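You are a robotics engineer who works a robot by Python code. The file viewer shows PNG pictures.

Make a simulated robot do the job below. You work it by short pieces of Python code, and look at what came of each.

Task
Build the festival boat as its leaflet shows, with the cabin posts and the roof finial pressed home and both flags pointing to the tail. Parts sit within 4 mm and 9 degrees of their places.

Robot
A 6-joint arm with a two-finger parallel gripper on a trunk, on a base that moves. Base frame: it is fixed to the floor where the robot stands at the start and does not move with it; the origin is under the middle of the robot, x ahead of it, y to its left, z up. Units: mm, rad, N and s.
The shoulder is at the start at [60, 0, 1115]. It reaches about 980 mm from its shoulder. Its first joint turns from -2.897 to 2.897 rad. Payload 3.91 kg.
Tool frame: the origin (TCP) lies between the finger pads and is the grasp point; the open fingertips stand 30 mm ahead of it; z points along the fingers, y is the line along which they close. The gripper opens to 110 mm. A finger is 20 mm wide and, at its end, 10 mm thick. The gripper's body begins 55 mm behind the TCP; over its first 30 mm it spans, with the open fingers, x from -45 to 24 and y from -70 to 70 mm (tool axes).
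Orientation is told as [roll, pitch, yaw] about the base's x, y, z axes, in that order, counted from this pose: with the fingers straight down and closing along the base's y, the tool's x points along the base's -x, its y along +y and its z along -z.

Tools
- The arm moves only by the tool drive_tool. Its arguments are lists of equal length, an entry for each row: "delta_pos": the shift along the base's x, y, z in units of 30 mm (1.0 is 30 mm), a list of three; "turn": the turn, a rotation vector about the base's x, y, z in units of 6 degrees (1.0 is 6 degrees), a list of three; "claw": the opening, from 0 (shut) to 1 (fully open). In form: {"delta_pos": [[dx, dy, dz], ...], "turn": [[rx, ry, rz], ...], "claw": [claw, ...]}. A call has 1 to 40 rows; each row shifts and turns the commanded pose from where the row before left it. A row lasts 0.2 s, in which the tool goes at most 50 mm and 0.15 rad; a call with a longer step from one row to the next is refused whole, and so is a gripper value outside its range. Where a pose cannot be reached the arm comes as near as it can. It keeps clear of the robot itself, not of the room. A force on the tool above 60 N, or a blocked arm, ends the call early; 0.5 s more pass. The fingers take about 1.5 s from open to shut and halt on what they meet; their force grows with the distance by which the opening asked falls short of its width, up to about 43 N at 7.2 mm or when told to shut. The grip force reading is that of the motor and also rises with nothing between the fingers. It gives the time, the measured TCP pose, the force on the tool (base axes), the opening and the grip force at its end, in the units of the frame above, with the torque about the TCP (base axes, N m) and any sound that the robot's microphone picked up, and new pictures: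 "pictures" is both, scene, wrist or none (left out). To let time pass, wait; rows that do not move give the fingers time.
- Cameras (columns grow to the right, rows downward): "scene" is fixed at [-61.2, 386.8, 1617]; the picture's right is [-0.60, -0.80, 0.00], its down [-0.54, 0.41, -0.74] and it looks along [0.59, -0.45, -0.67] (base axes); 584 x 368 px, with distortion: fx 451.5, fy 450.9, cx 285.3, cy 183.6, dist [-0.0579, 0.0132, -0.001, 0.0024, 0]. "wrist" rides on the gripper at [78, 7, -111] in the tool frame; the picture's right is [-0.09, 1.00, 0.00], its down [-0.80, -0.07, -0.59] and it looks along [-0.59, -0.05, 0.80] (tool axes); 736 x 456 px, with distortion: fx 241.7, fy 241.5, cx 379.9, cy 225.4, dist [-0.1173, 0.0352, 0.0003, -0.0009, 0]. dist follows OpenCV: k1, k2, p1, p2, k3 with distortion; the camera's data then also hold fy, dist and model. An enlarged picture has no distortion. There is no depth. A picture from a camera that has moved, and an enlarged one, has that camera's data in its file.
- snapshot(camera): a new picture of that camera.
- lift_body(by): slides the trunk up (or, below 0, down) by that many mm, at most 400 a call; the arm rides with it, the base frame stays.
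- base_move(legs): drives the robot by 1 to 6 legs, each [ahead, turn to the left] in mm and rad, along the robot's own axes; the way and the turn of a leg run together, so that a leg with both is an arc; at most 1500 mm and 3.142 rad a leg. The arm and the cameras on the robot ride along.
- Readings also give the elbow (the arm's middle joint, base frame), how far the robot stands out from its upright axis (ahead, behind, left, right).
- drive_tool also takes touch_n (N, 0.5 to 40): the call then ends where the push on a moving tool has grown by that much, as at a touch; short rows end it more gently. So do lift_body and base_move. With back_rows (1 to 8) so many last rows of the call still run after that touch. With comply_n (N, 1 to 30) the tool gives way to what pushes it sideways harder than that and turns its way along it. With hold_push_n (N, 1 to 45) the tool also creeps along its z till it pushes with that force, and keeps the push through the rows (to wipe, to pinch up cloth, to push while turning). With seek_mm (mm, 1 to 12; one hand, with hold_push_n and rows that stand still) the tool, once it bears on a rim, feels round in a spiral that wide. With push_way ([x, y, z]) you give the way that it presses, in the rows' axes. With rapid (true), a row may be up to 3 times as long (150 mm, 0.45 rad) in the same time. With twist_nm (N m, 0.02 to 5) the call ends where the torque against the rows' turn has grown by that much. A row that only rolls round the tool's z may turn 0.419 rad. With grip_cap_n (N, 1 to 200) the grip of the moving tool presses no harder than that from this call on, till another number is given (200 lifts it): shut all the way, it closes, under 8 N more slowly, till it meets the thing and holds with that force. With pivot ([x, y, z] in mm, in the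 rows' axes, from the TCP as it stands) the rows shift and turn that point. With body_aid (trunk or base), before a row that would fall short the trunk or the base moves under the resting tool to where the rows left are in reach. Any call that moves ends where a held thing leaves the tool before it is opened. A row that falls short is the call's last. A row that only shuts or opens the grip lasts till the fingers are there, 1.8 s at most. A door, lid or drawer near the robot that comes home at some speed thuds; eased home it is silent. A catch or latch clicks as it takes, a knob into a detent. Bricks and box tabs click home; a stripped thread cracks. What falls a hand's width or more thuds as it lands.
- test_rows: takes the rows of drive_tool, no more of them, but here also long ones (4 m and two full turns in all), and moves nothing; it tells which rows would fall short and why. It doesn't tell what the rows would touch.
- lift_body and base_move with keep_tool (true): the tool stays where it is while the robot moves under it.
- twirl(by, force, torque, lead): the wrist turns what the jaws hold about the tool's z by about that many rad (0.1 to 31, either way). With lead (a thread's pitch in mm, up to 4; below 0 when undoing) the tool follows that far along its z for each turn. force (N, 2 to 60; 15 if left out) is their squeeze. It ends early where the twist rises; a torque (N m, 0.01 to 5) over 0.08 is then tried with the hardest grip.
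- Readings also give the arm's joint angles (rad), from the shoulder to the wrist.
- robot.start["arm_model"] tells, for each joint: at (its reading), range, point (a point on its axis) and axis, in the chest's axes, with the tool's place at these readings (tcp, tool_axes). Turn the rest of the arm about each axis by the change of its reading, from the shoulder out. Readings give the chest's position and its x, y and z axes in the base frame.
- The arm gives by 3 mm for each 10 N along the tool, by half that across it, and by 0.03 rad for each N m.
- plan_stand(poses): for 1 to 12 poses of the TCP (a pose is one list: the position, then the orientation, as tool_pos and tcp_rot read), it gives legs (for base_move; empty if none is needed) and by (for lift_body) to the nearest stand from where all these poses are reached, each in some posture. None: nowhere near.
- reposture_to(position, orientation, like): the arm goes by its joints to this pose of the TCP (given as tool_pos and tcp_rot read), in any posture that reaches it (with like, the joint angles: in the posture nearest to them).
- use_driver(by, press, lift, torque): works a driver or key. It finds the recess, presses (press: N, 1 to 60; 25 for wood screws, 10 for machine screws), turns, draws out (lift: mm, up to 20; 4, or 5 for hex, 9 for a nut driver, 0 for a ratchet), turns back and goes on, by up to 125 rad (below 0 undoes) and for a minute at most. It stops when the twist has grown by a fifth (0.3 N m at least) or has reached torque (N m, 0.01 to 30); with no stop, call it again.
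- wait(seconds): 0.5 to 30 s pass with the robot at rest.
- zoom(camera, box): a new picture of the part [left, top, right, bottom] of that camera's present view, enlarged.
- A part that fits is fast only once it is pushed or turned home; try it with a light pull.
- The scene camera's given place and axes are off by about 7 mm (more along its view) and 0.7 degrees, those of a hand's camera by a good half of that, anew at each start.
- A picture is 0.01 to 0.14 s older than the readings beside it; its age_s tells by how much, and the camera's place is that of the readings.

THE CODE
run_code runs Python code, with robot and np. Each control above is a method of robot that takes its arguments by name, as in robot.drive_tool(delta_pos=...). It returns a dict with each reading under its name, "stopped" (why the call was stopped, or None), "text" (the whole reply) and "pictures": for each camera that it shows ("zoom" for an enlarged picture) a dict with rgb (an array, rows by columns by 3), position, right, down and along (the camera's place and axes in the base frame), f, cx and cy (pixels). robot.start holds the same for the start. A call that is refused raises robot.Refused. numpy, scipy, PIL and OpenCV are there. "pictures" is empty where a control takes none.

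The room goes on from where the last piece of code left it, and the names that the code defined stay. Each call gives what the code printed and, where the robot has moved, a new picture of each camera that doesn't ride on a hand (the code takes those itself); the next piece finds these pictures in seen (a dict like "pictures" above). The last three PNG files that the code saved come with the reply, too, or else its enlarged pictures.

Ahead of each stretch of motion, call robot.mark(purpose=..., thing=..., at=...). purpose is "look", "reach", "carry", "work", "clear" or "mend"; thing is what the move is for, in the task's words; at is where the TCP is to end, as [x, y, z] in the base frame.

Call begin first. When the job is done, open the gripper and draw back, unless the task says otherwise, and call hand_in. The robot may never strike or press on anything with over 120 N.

Request:
begin()

```text
The code runs in /workdir/runs/start0.
time_s: 0.0
tool_pos: [285.0, -377.8, 1113.4]
tcp_rot: [0.001, 0.001, 0.0]
force: [-0.7, -0.2, -0.7]
moment: [0.0, -0.01, 0.0]
opening: 110.0
gripper_force: 0.1
joint angles: [1.033, 0.194, 0.0, 1.986, 0.0, 0.962, -1.033]
elbow: [119.1, -97.2, 1497.8]
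trunk travel left (down, up): [-540.0, 70.0]
robot x, y, heading: [-0.2, 1.4, 0.001]
stands out: [340.0, 260.0, 263.0, 447.0]
chest position: [0.1, 0.2, 1115.7]
chest axes: [[1.0, 0.0, 0.0], [0.0, 1.0, 0.0], [0.0, 0.0, 1.0]]
at 0 s; pictures: scene
```

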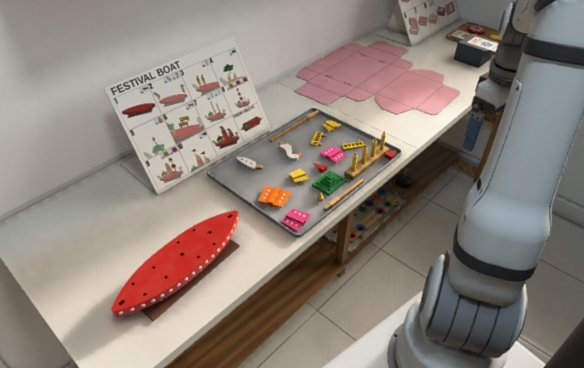

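```python
from PIL import Image
print(robot.start.keys())
print({k:v for k,v in robot.start.items() if k not in ('pictures','text')})
def Z(cam,box,name):
    r=robot.zoom(camera=cam,box=box)
    p=r['pictures']['zoom']
    Image.fromarray(p['rgb']).save(name)
    print(name,p['rgb'].shape,{k:v for k,v in p.items() if k!='rgb'})
    return p
z1=Z('scene',[100,30,280,200],'leaf.png')
z2=Z('scene',[200,95,410,245],'tray.png')
z3=Z('scene',[100,195,260,330],'hull.png')
```

```text
dict_keys(['stopped', 'text', 'time_s', 'tool_pos', 'tcp_rot', 'force', 'moment', 'opening', 'gripper_force', 'joint angles', 'elbow', 'trunk travel left (down, up)', 'robot x, y, heading', 'stands out', 'chest position', 'chest axes', 'pictures', 'arm_model'])
{'stopped': None, 'time_s': 0.0, 'tool_pos': [285.0, -377.8, 1113.4], 'tcp_rot': [0.001, 0.001, 0.0], 'force': [-0.7, -0.2, -0.7], 'moment': [0.0, -0.01, 0.0], 'opening': 110.0, 'gripper_force': 0.1, 'joint angles': [1.033, 0.194, 0.0, 1.986, 0.0, 0.962, -1.033], 'elbow': [119.1, -97.2, 1497.8], 'trunk travel left (down, up)': [-540.0, 70.0], 'robot x, y, heading': [-0.2, 1.4, 0.001], 'stands out': [340.0, 260.0, 263.0, 447.0], 'chest position': [0.1, 0.2, 1115.7], 'chest axes': [[1.0, 0.0, 0.0], [0.0, 1.0, 0.0], [0.0, 0.0, 1.0]], 'arm_model': {'at': [1.03376, 0.19338, 0.0, 1.98584, -0.00017, 0.9622, -1.03358], 'range': [[-2.86234, 2.86234], [-1.46608, 2.05949], [0.0, 0.0], [0.03491, 2.56563], [-2.86234, 2.86234], [-2.00713, 2.00713], [-3.00197, 3.00197]], 'point': [[60.0, 0.0, -159.8], [60.0, 0.0, 0.2], [71.8, -19.8, 117.9], [118.3, -97.9, 385.4], [179.0, -199.9, 348.8], [284.6, -377.3, 204.9], [284.6, -377.3, 134.9]], 'axis': [[0.0, 0.0, -1.0], [0.8592, 0.5116, 0.0], [0.0, 0.0, 0.0], [0.8592, 0.5116, 0.0], [0.4198, -0.705, -0.5716], [0.8592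, 0.5116, -0.0001], [0.0, -0.0001, -1.0]], 'slides': [False, False, False, False, False, False, False], 'tcp': [284.6, -377.3, -0.1], 'tool_axes': [[-1.0, 0.0, 0.0], [0.0, 1.0, -0.0001], [0.0, -0.0001, -1.0]]}}
leaf.png (372, 584, 3) {'position': array([ -61.2,  386.8, 1617. ]), 'right': array([-0.6036, -0.7973,  0.    ]), 'down': array([-0.5353,  0.4052, -0.7411]), 'along': array([ 0.5909, -0.4473, -0.6714]), 'f': 971.1, 'cx': 500.8, 'cy': 336.2, 'age_s': 0.083}
tray.png (372, 584, 3) {'position': array([ -61.2,  386.8, 1617. ]), 'right': array([-0.6036, -0.7973,  0.    ]), 'down': array([-0.5353,  0.4052, -0.7411]), 'along': array([ 0.5909, -0.4473, -0.6714]), 'f': 1113.2, 'cx': 243.3, 'cy': 219.6, 'age_s': 0.083}
hull.png (372, 584, 3) {'position': array([ -61.2,  386.8, 1617. ]), 'right': array([-0.6036, -0.7973,  0.    ]), 'down': array([-0.5353,  0.4052, -0.7411]), 'along': array([ 0.5909, -0.4473, -0.6714]), 'f': 1217.8, 'cx': 580.9, 'cy': -30.9, 'age_s': 0.083}
at 0 s; pictures: leaf.png, tray.png, hull.png
```

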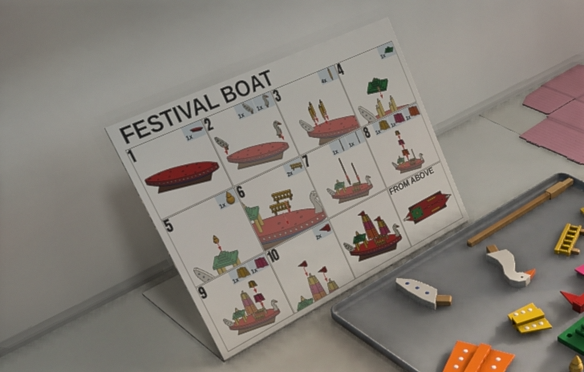

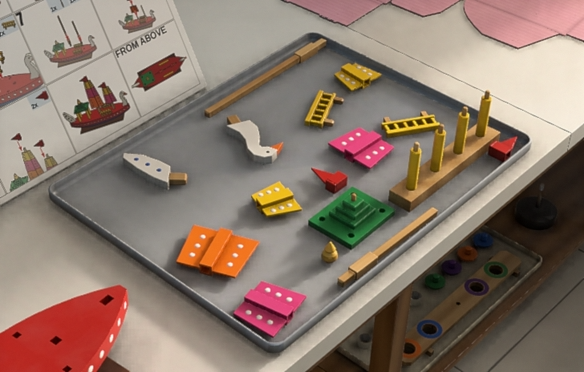

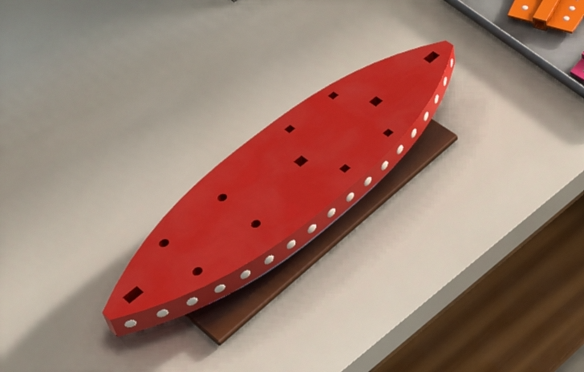

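```python
def ZZ(cam,box,name,scale=2):
    r=robot.zoom(camera=cam,box=box)
    p=r['pictures']['zoom']
    im=Image.fromarray(p['rgb'])
    im=im.resize((im.width*scale,im.height*scale),Image.LANCZOS)
    im.save(name)
    return p
a=ZZ('scene',[105,68,202,129],'l1.png')
b=ZZ('scene',[170,42,267,103],'l2.png')
c=ZZ('scene',[120,100,217,161],'l3.png')
```

```text
at 0 s; pictures: l1.png, l2.png, l3.png
```

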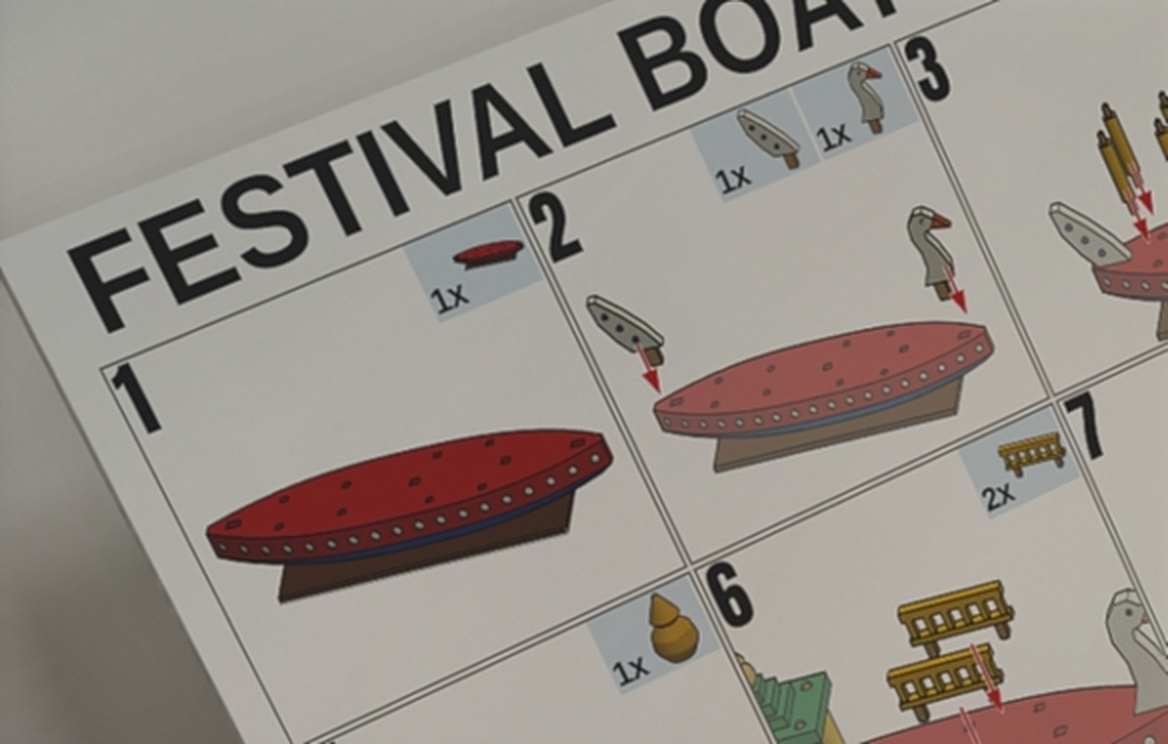

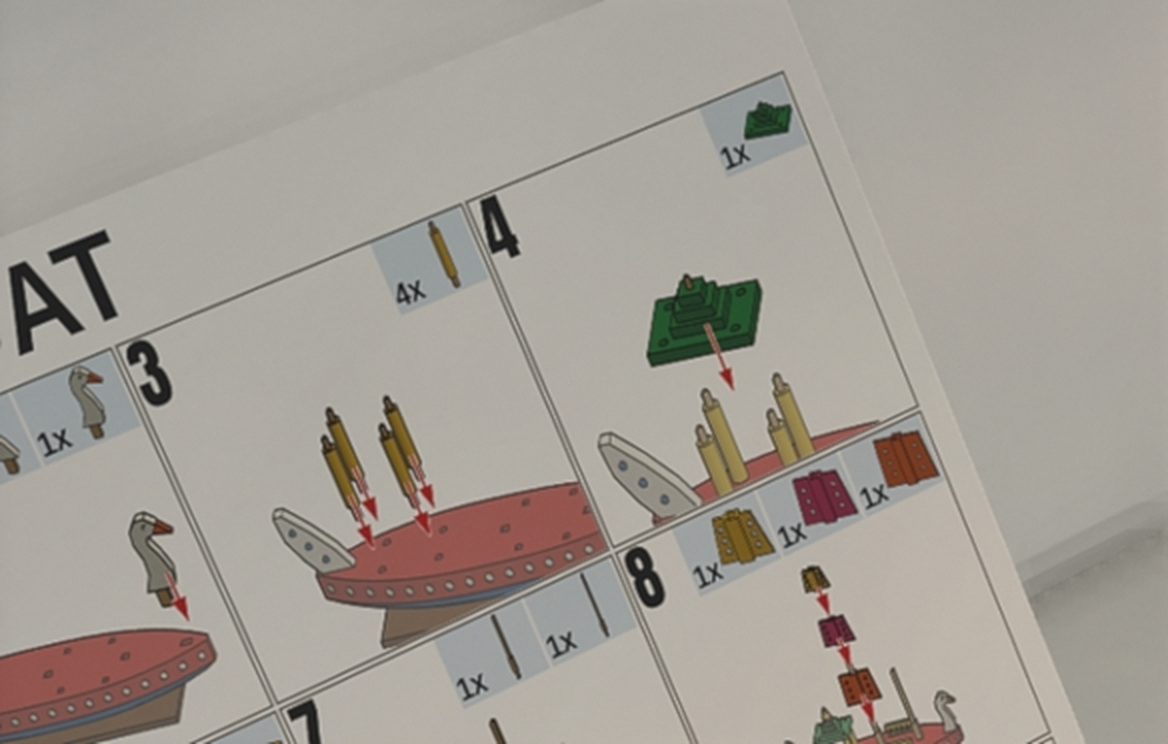

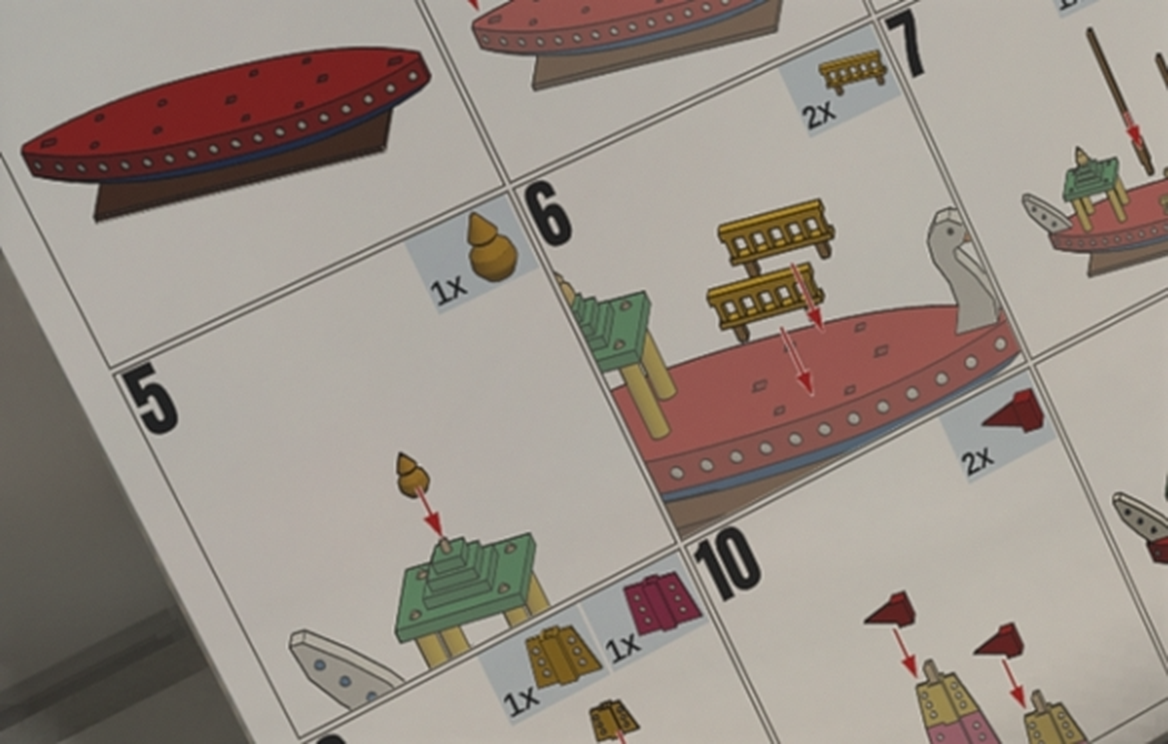

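```python
a2=ZZ('scene',[178,80,275,141],'l4.png')
b2=ZZ('scene',[135,132,232,193],'l5.png')
c2=ZZ('scene',[185,105,282,166],'l6.png')
```

```text
at 0 s; pictures: l4.png, l5.png, l6.png
```

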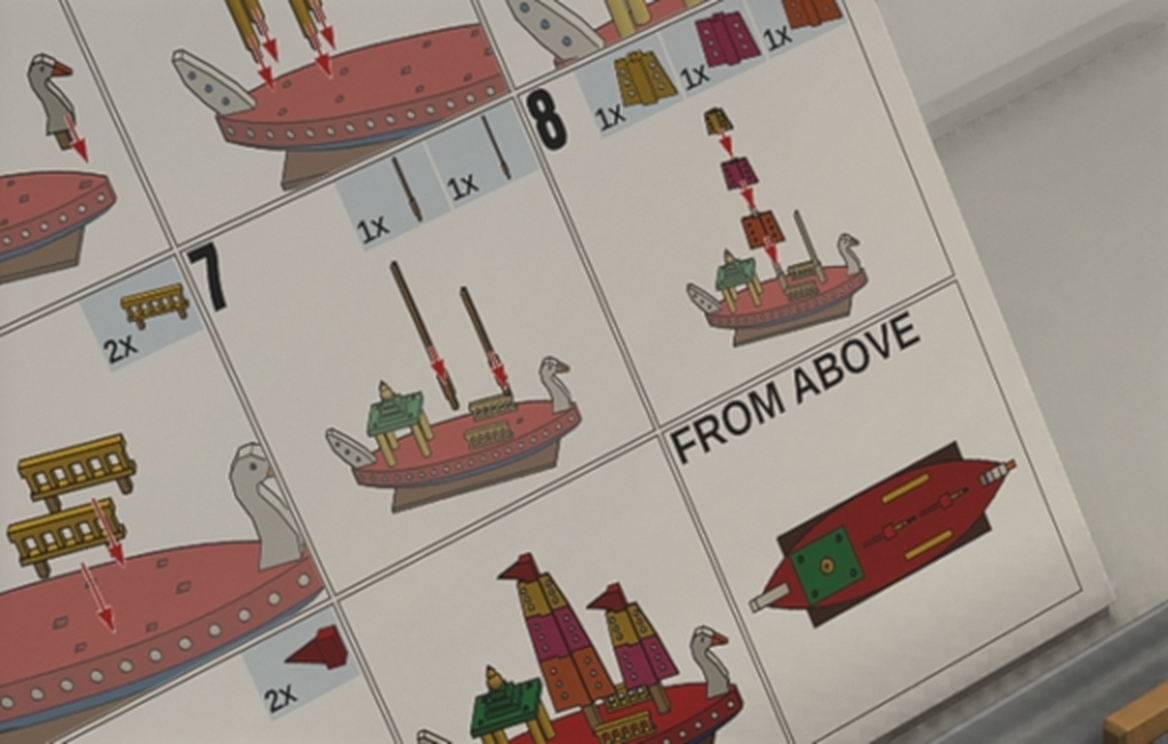

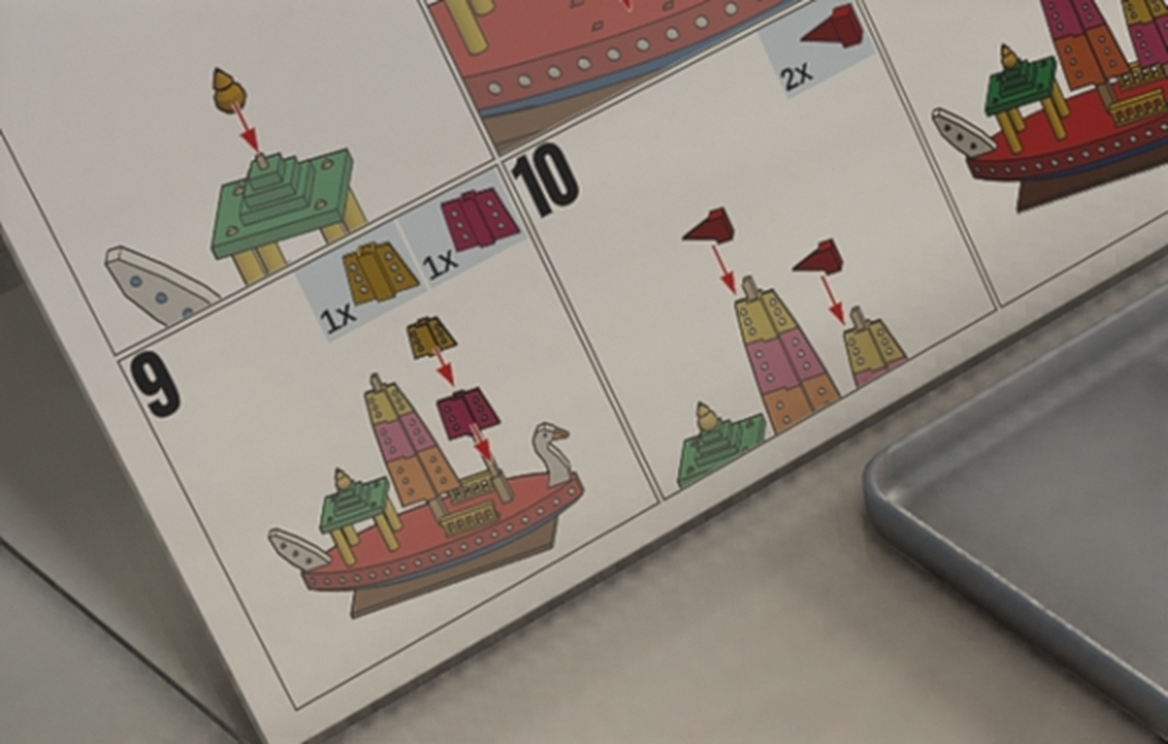

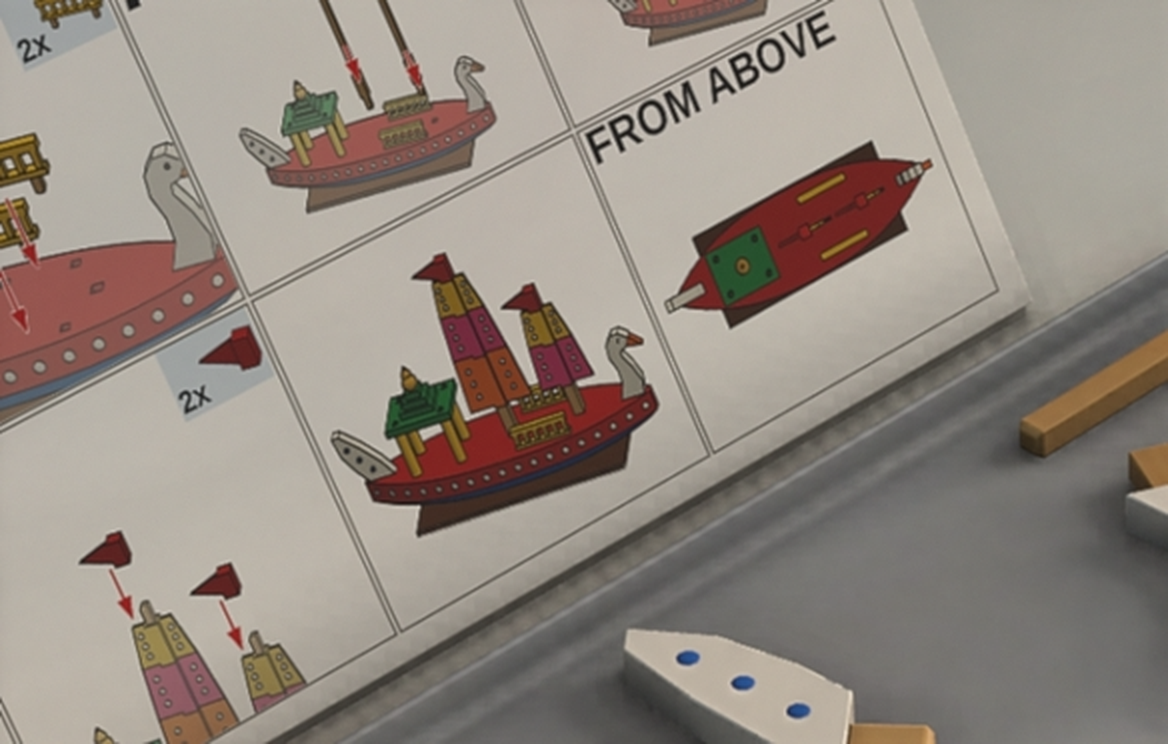

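```python
t1=ZZ('scene',[225,130,322,191],'t1.png')
t2=ZZ('scene',[300,110,397,171],'t2.png')
t3=ZZ('scene',[250,175,347,236],'t3.png')
```

```text
at 0 s; pictures: t1.png, t2.png, t3.png
```

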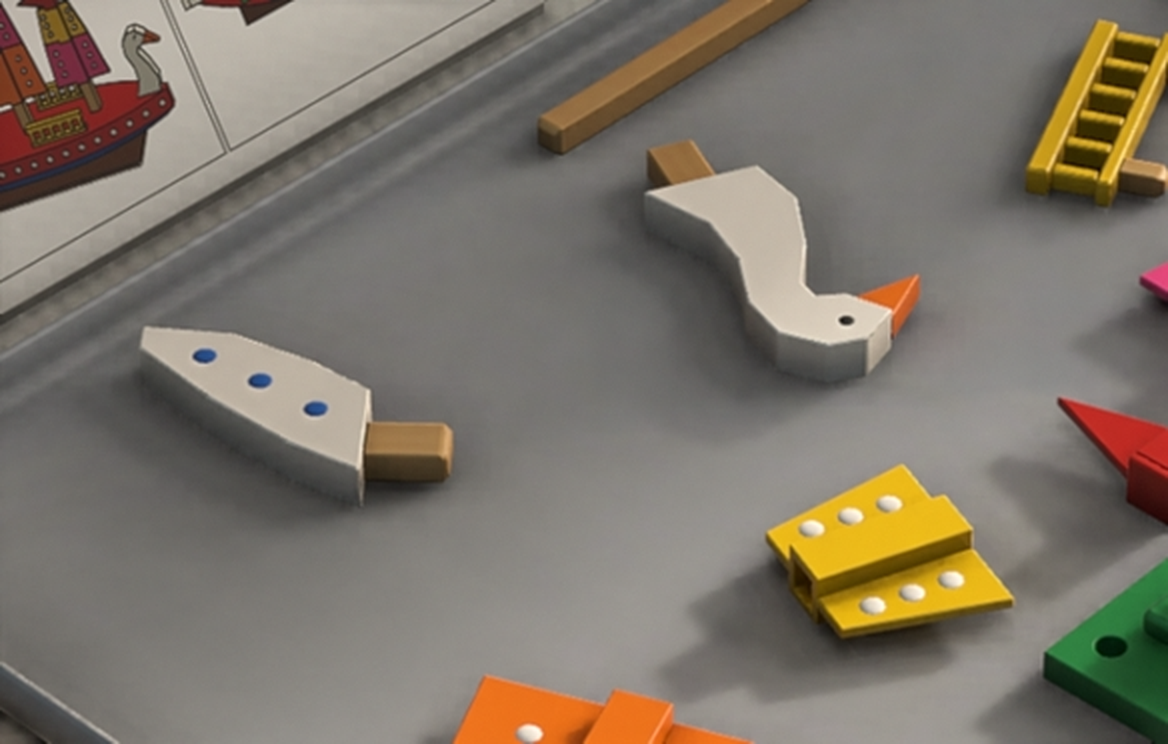

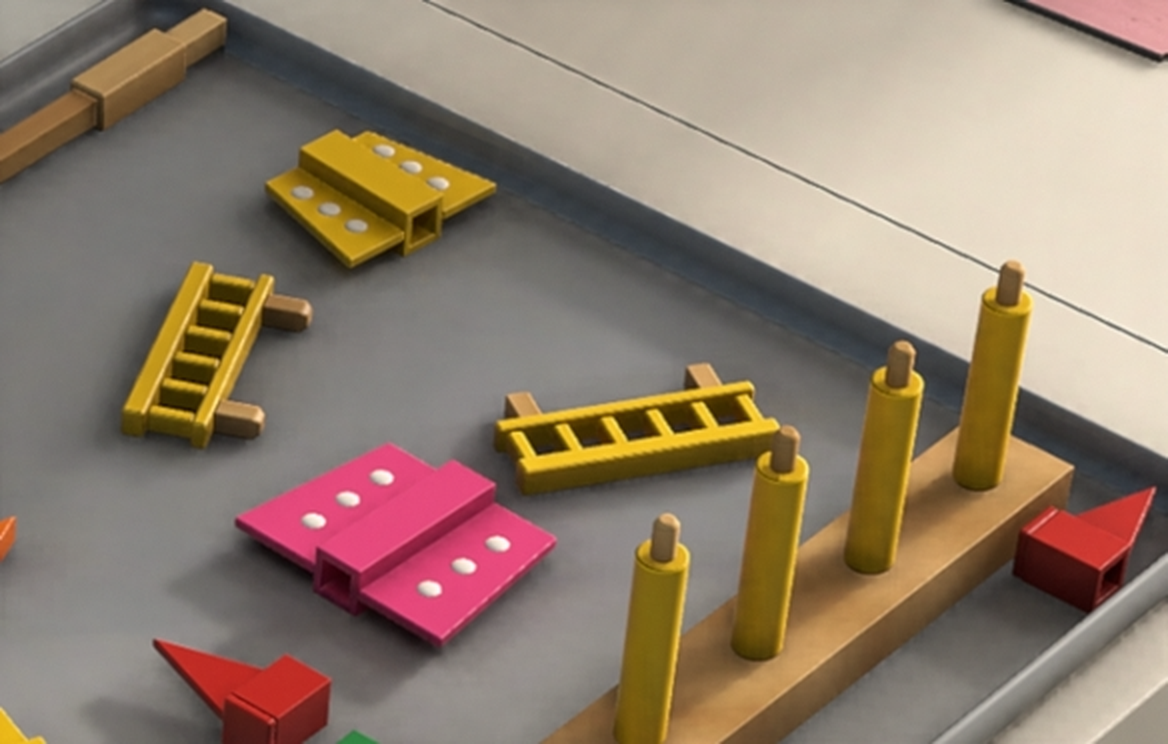

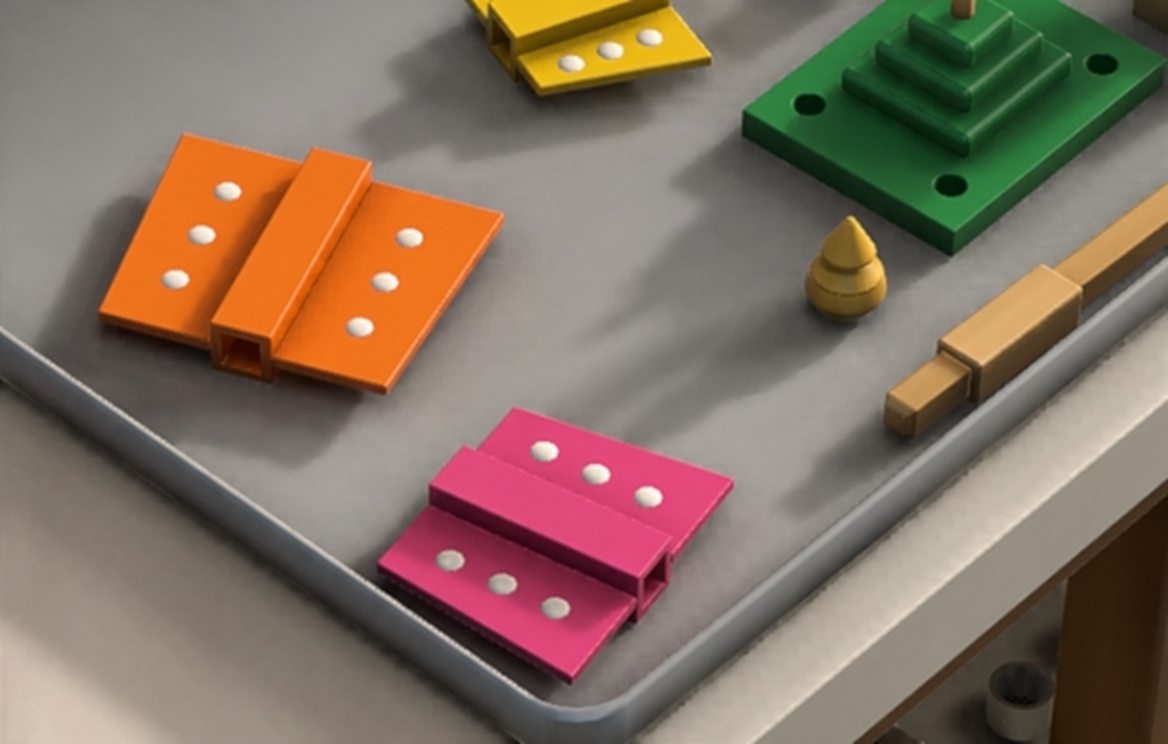

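```python
t4=ZZ('scene',[305,130,402,191],'t4.png')
t5=ZZ('scene',[290,155,387,216],'t5.png')
t6=ZZ('scene',[260,100,357,161],'t6.png')
```

```text
at 0 s; pictures: t4.png, t5.png, t6.png
```

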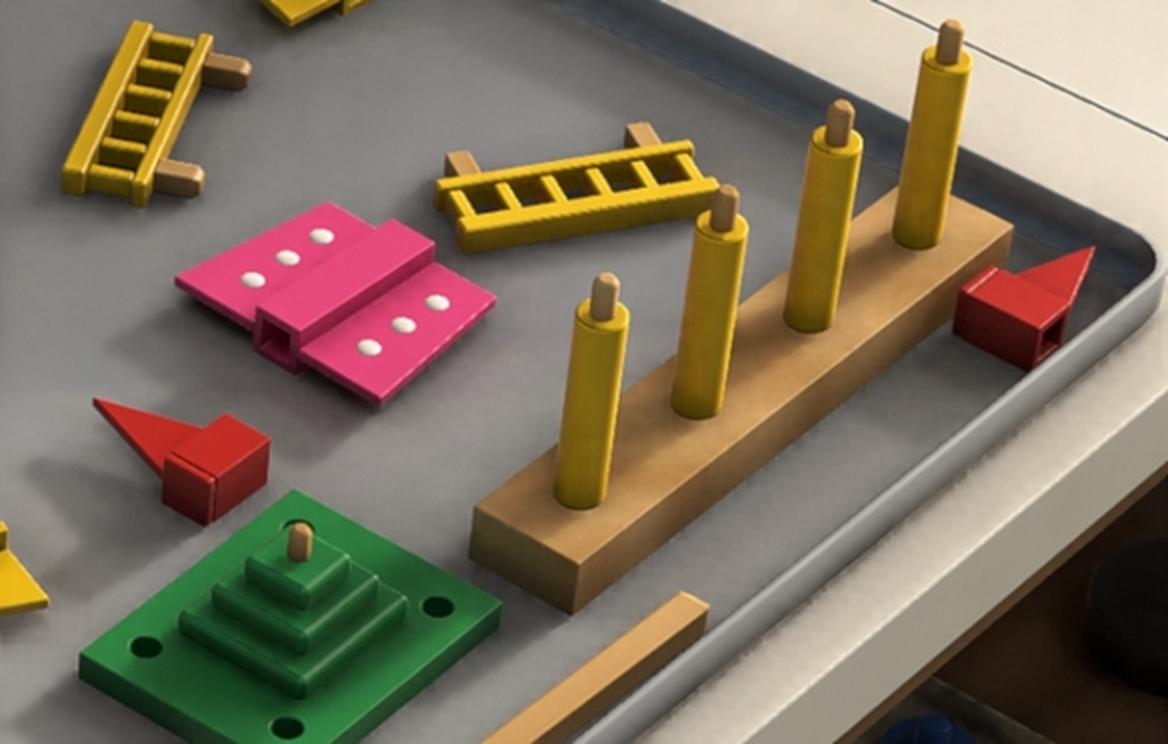

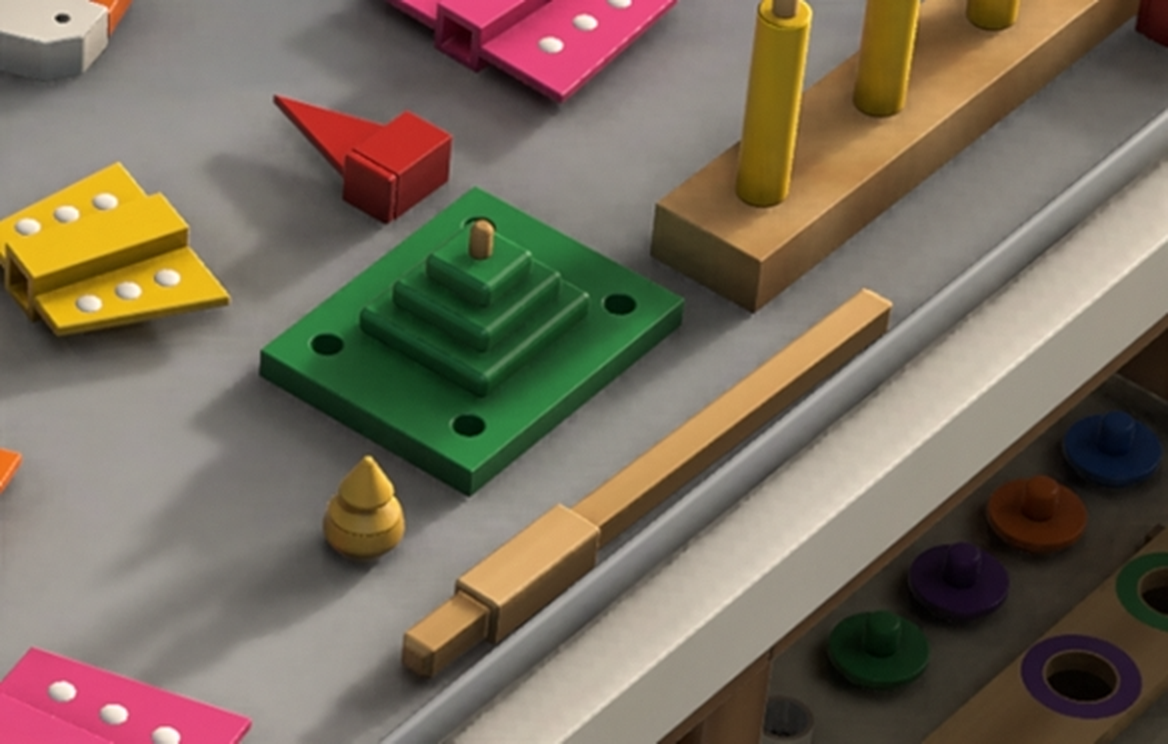

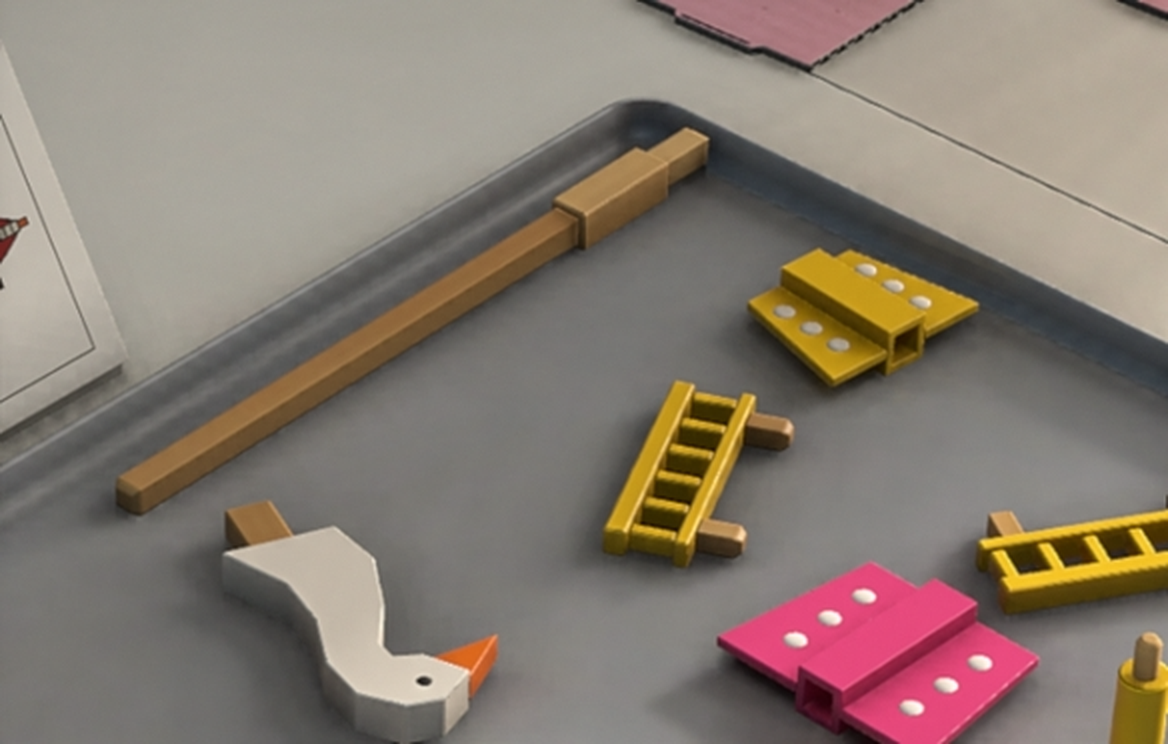

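```python
r=robot.snapshot(camera='wrist')
w0=r['pictures']['wrist']
print({k:v for k,v in w0.items() if k!='rgb'})
print(r['text'])
Image.fromarray(w0['rgb']).resize((1472,912),Image.LANCZOS).save('w0.png')
s0=robot.start['pictures']['scene']
print({k:v for k,v in s0.items() if k!='rgb'})
Image.fromarray(s0['rgb']).resize((1168,736),Image.LANCZOS).save('s0.png')
import os; print(os.listdir('.'))
```

```text
{'position': array([ 207. , -372.2, 1225.9]), 'right': array([ 0.088 ,  0.9961, -0.001 ]), 'down': array([ 0.8011, -0.0701,  0.5944]), 'along': array([ 0.592 , -0.0531, -0.8042]), 'f': 241.7, 'cx': 379.9, 'cy': 225.4, 'fy': 241.5, 'dist': array([-0.1173,  0.0352,  0.0003, -0.0009,  0.    ]), 'model': 'radial', 'age_s': 0.045}
taken
{'position': array([ -61.2,  386.8, 1617. ]), 'right': array([-0.6036, -0.7973,  0.    ]), 'down': array([-0.5353,  0.4052, -0.7411]), 'along': array([ 0.5909, -0.4473, -0.6714]), 'f': 451.5, 'cx': 285.3, 'cy': 183.6, 'fy': 450.9, 'dist': array([-0.0579,  0.0132, -0.001 ,  0.0024,  0.    ]), 'model': 'radial', 'age_s': 0.083}
['l1.png', 'now.json', 't6.png', '.link', 's0.png', 'tray.png', 'hull.png', 'leaf.png', 'l2.png', '.new', 'l6.png', 'l3.png', 't4.png', '.mark', 't3.png', '.shown', 't2.png', 'printed.txt', 'l4.png', 't5.png', 'w0.png', 'pics', 'l5.png', 't1.png']
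at 0 s; pictures: w0.png, s0.png
```

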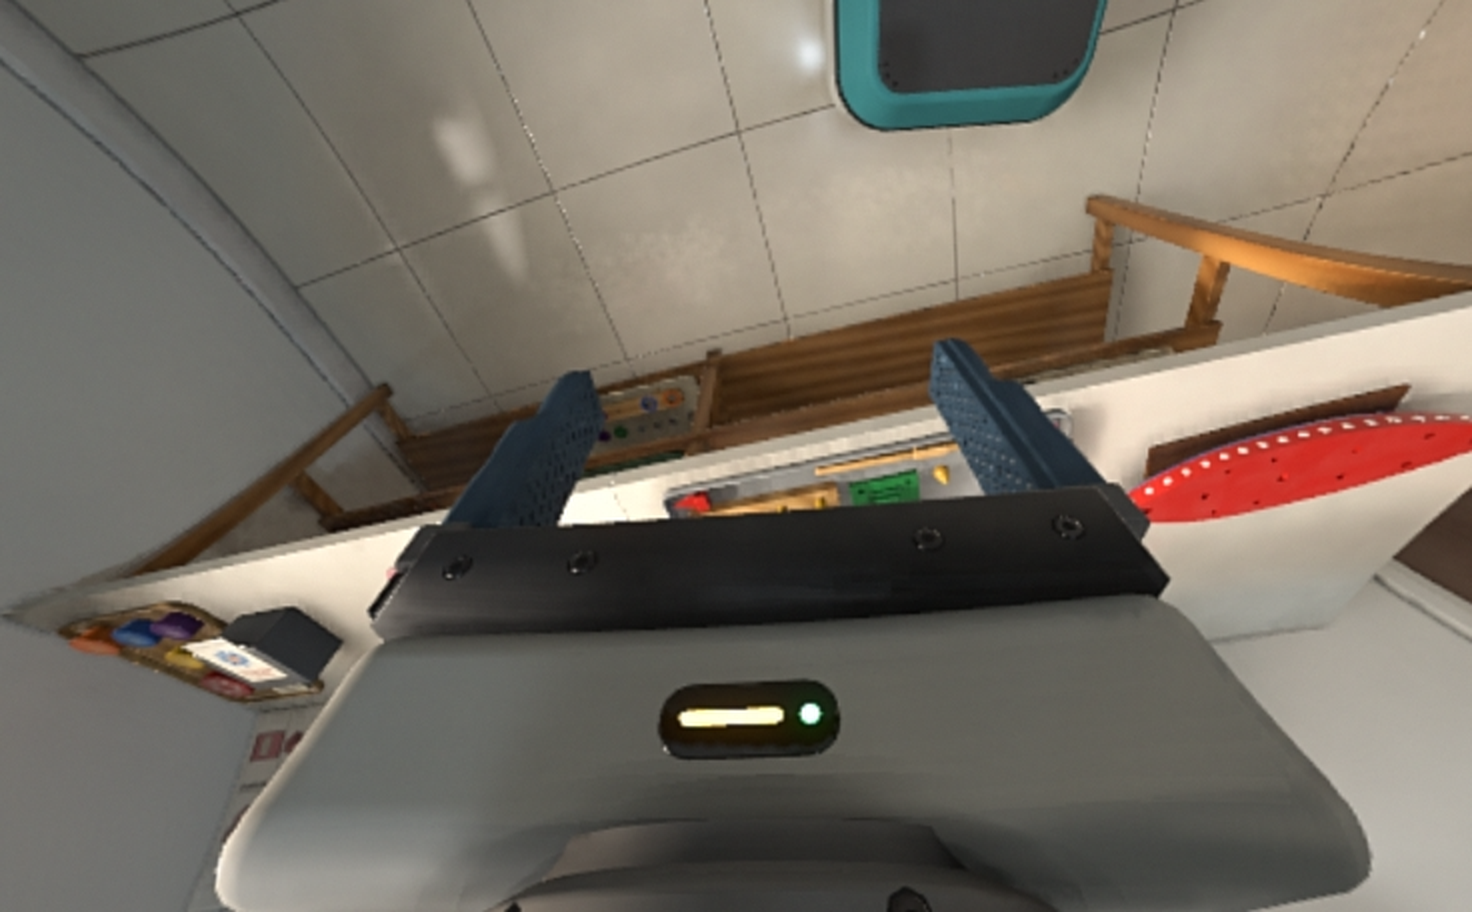

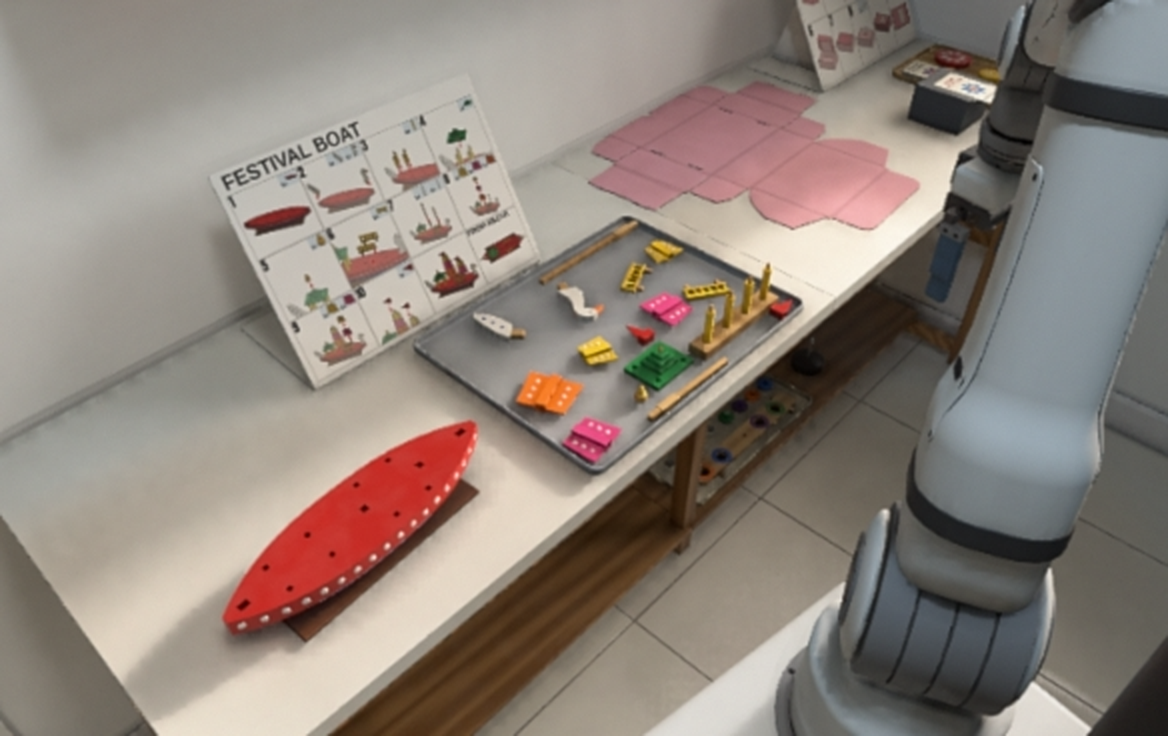

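```python
import cv2
from scipy.spatial.transform import Rotation as Rot
np.set_printoptions(precision=2,suppress=True,linewidth=160)
def camR(p):
    M=np.array([p['right'],p['down'],p['along']],float)
    U,S,Vt=np.linalg.svd(M); return U@Vt
def ray(p,u,v):
    f=p['f']; fy=p.get('fy',f)
    if 'dist' in p and p['dist'] is not None:
        K=np.array([[f,0,p['cx']],[0,fy,p['cy']],[0,0,1.]])
        xy=cv2.undistortPointsIter(np.array([[[u,v]]],float),K,np.array(p['dist'],float),None,None,(3,50,1e-9))[0,0]
    else:
        xy=np.array([(u-p['cx'])/f,(v-p['cy'])/fy])
    d=camR(p).T@np.array([xy[0],xy[1],1.]); return np.array(p['position'],float),d/np.linalg.norm(d)
def proj(p,X):
    X=np.atleast_2d(np.array(X,float)); c=(X-p['position'])@camR(p).T
    x=c[:,0]/c[:,2]; y=c[:,1]/c[:,2]
    f=p['f']; fy=p.get('fy',f)
    if 'dist' in p and p['dist'] is not None:
        k1,k2,p1,p2,k3=p['dist']; r2=x*x+y*y; k=1+k1*r2+k2*r2*r2+k3*r2**3
        x,y=x*k+2*p1*x*y+p2*(r2+2*x*x), y*k+p1*(r2+2*y*y)+2*p2*x*y
    return np.stack([x*f+p['cx'],y*fy+p['cy']],1)
def tri(rays):
    A=np.zeros((3,3));b=np.zeros(3)
    for o,d in rays:
        M=np.eye(3)-np.outer(d,d);A+=M;b+=M@o
    X=np.linalg.solve(A,b)
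    return X,[round(float(np.linalg.norm(np.cross(X-o,d))),2) for o,d in rays]
def onz(r,z):
    o,d=r; return o+d*(z-o[2])/d[2]
def r2(p,u,v,s=2):  # pixel in the s-times upscaled picture
    return ray(p,(u+.5)/s-.5,(v+.5)/s-.5)
wa=ZZ('wrist',[400,195,520,270],'wa.png')
wb=ZZ('wrist',[555,175,736,288],'wb.png')
wc=ZZ('wrist',[320,210,440,285],'wc.png')
print({k:v for k,v in wa.items() if k!='rgb'}, wa['rgb'].shape)
```

```text
{'position': array([ 207. , -372.2, 1225.9]), 'right': array([ 0.09,  1.  , -0.  ]), 'down': array([ 0.8 , -0.07,  0.59]), 'along': array([ 0.59, -0.05, -0.8 ]), 'f': 1402.5, 'cx': -115.0, 'cy': 183.7, 'age_s': 0.045} (454, 736, 3)
at 0 s; pictures: wa.png, wb.png, wc.png
```

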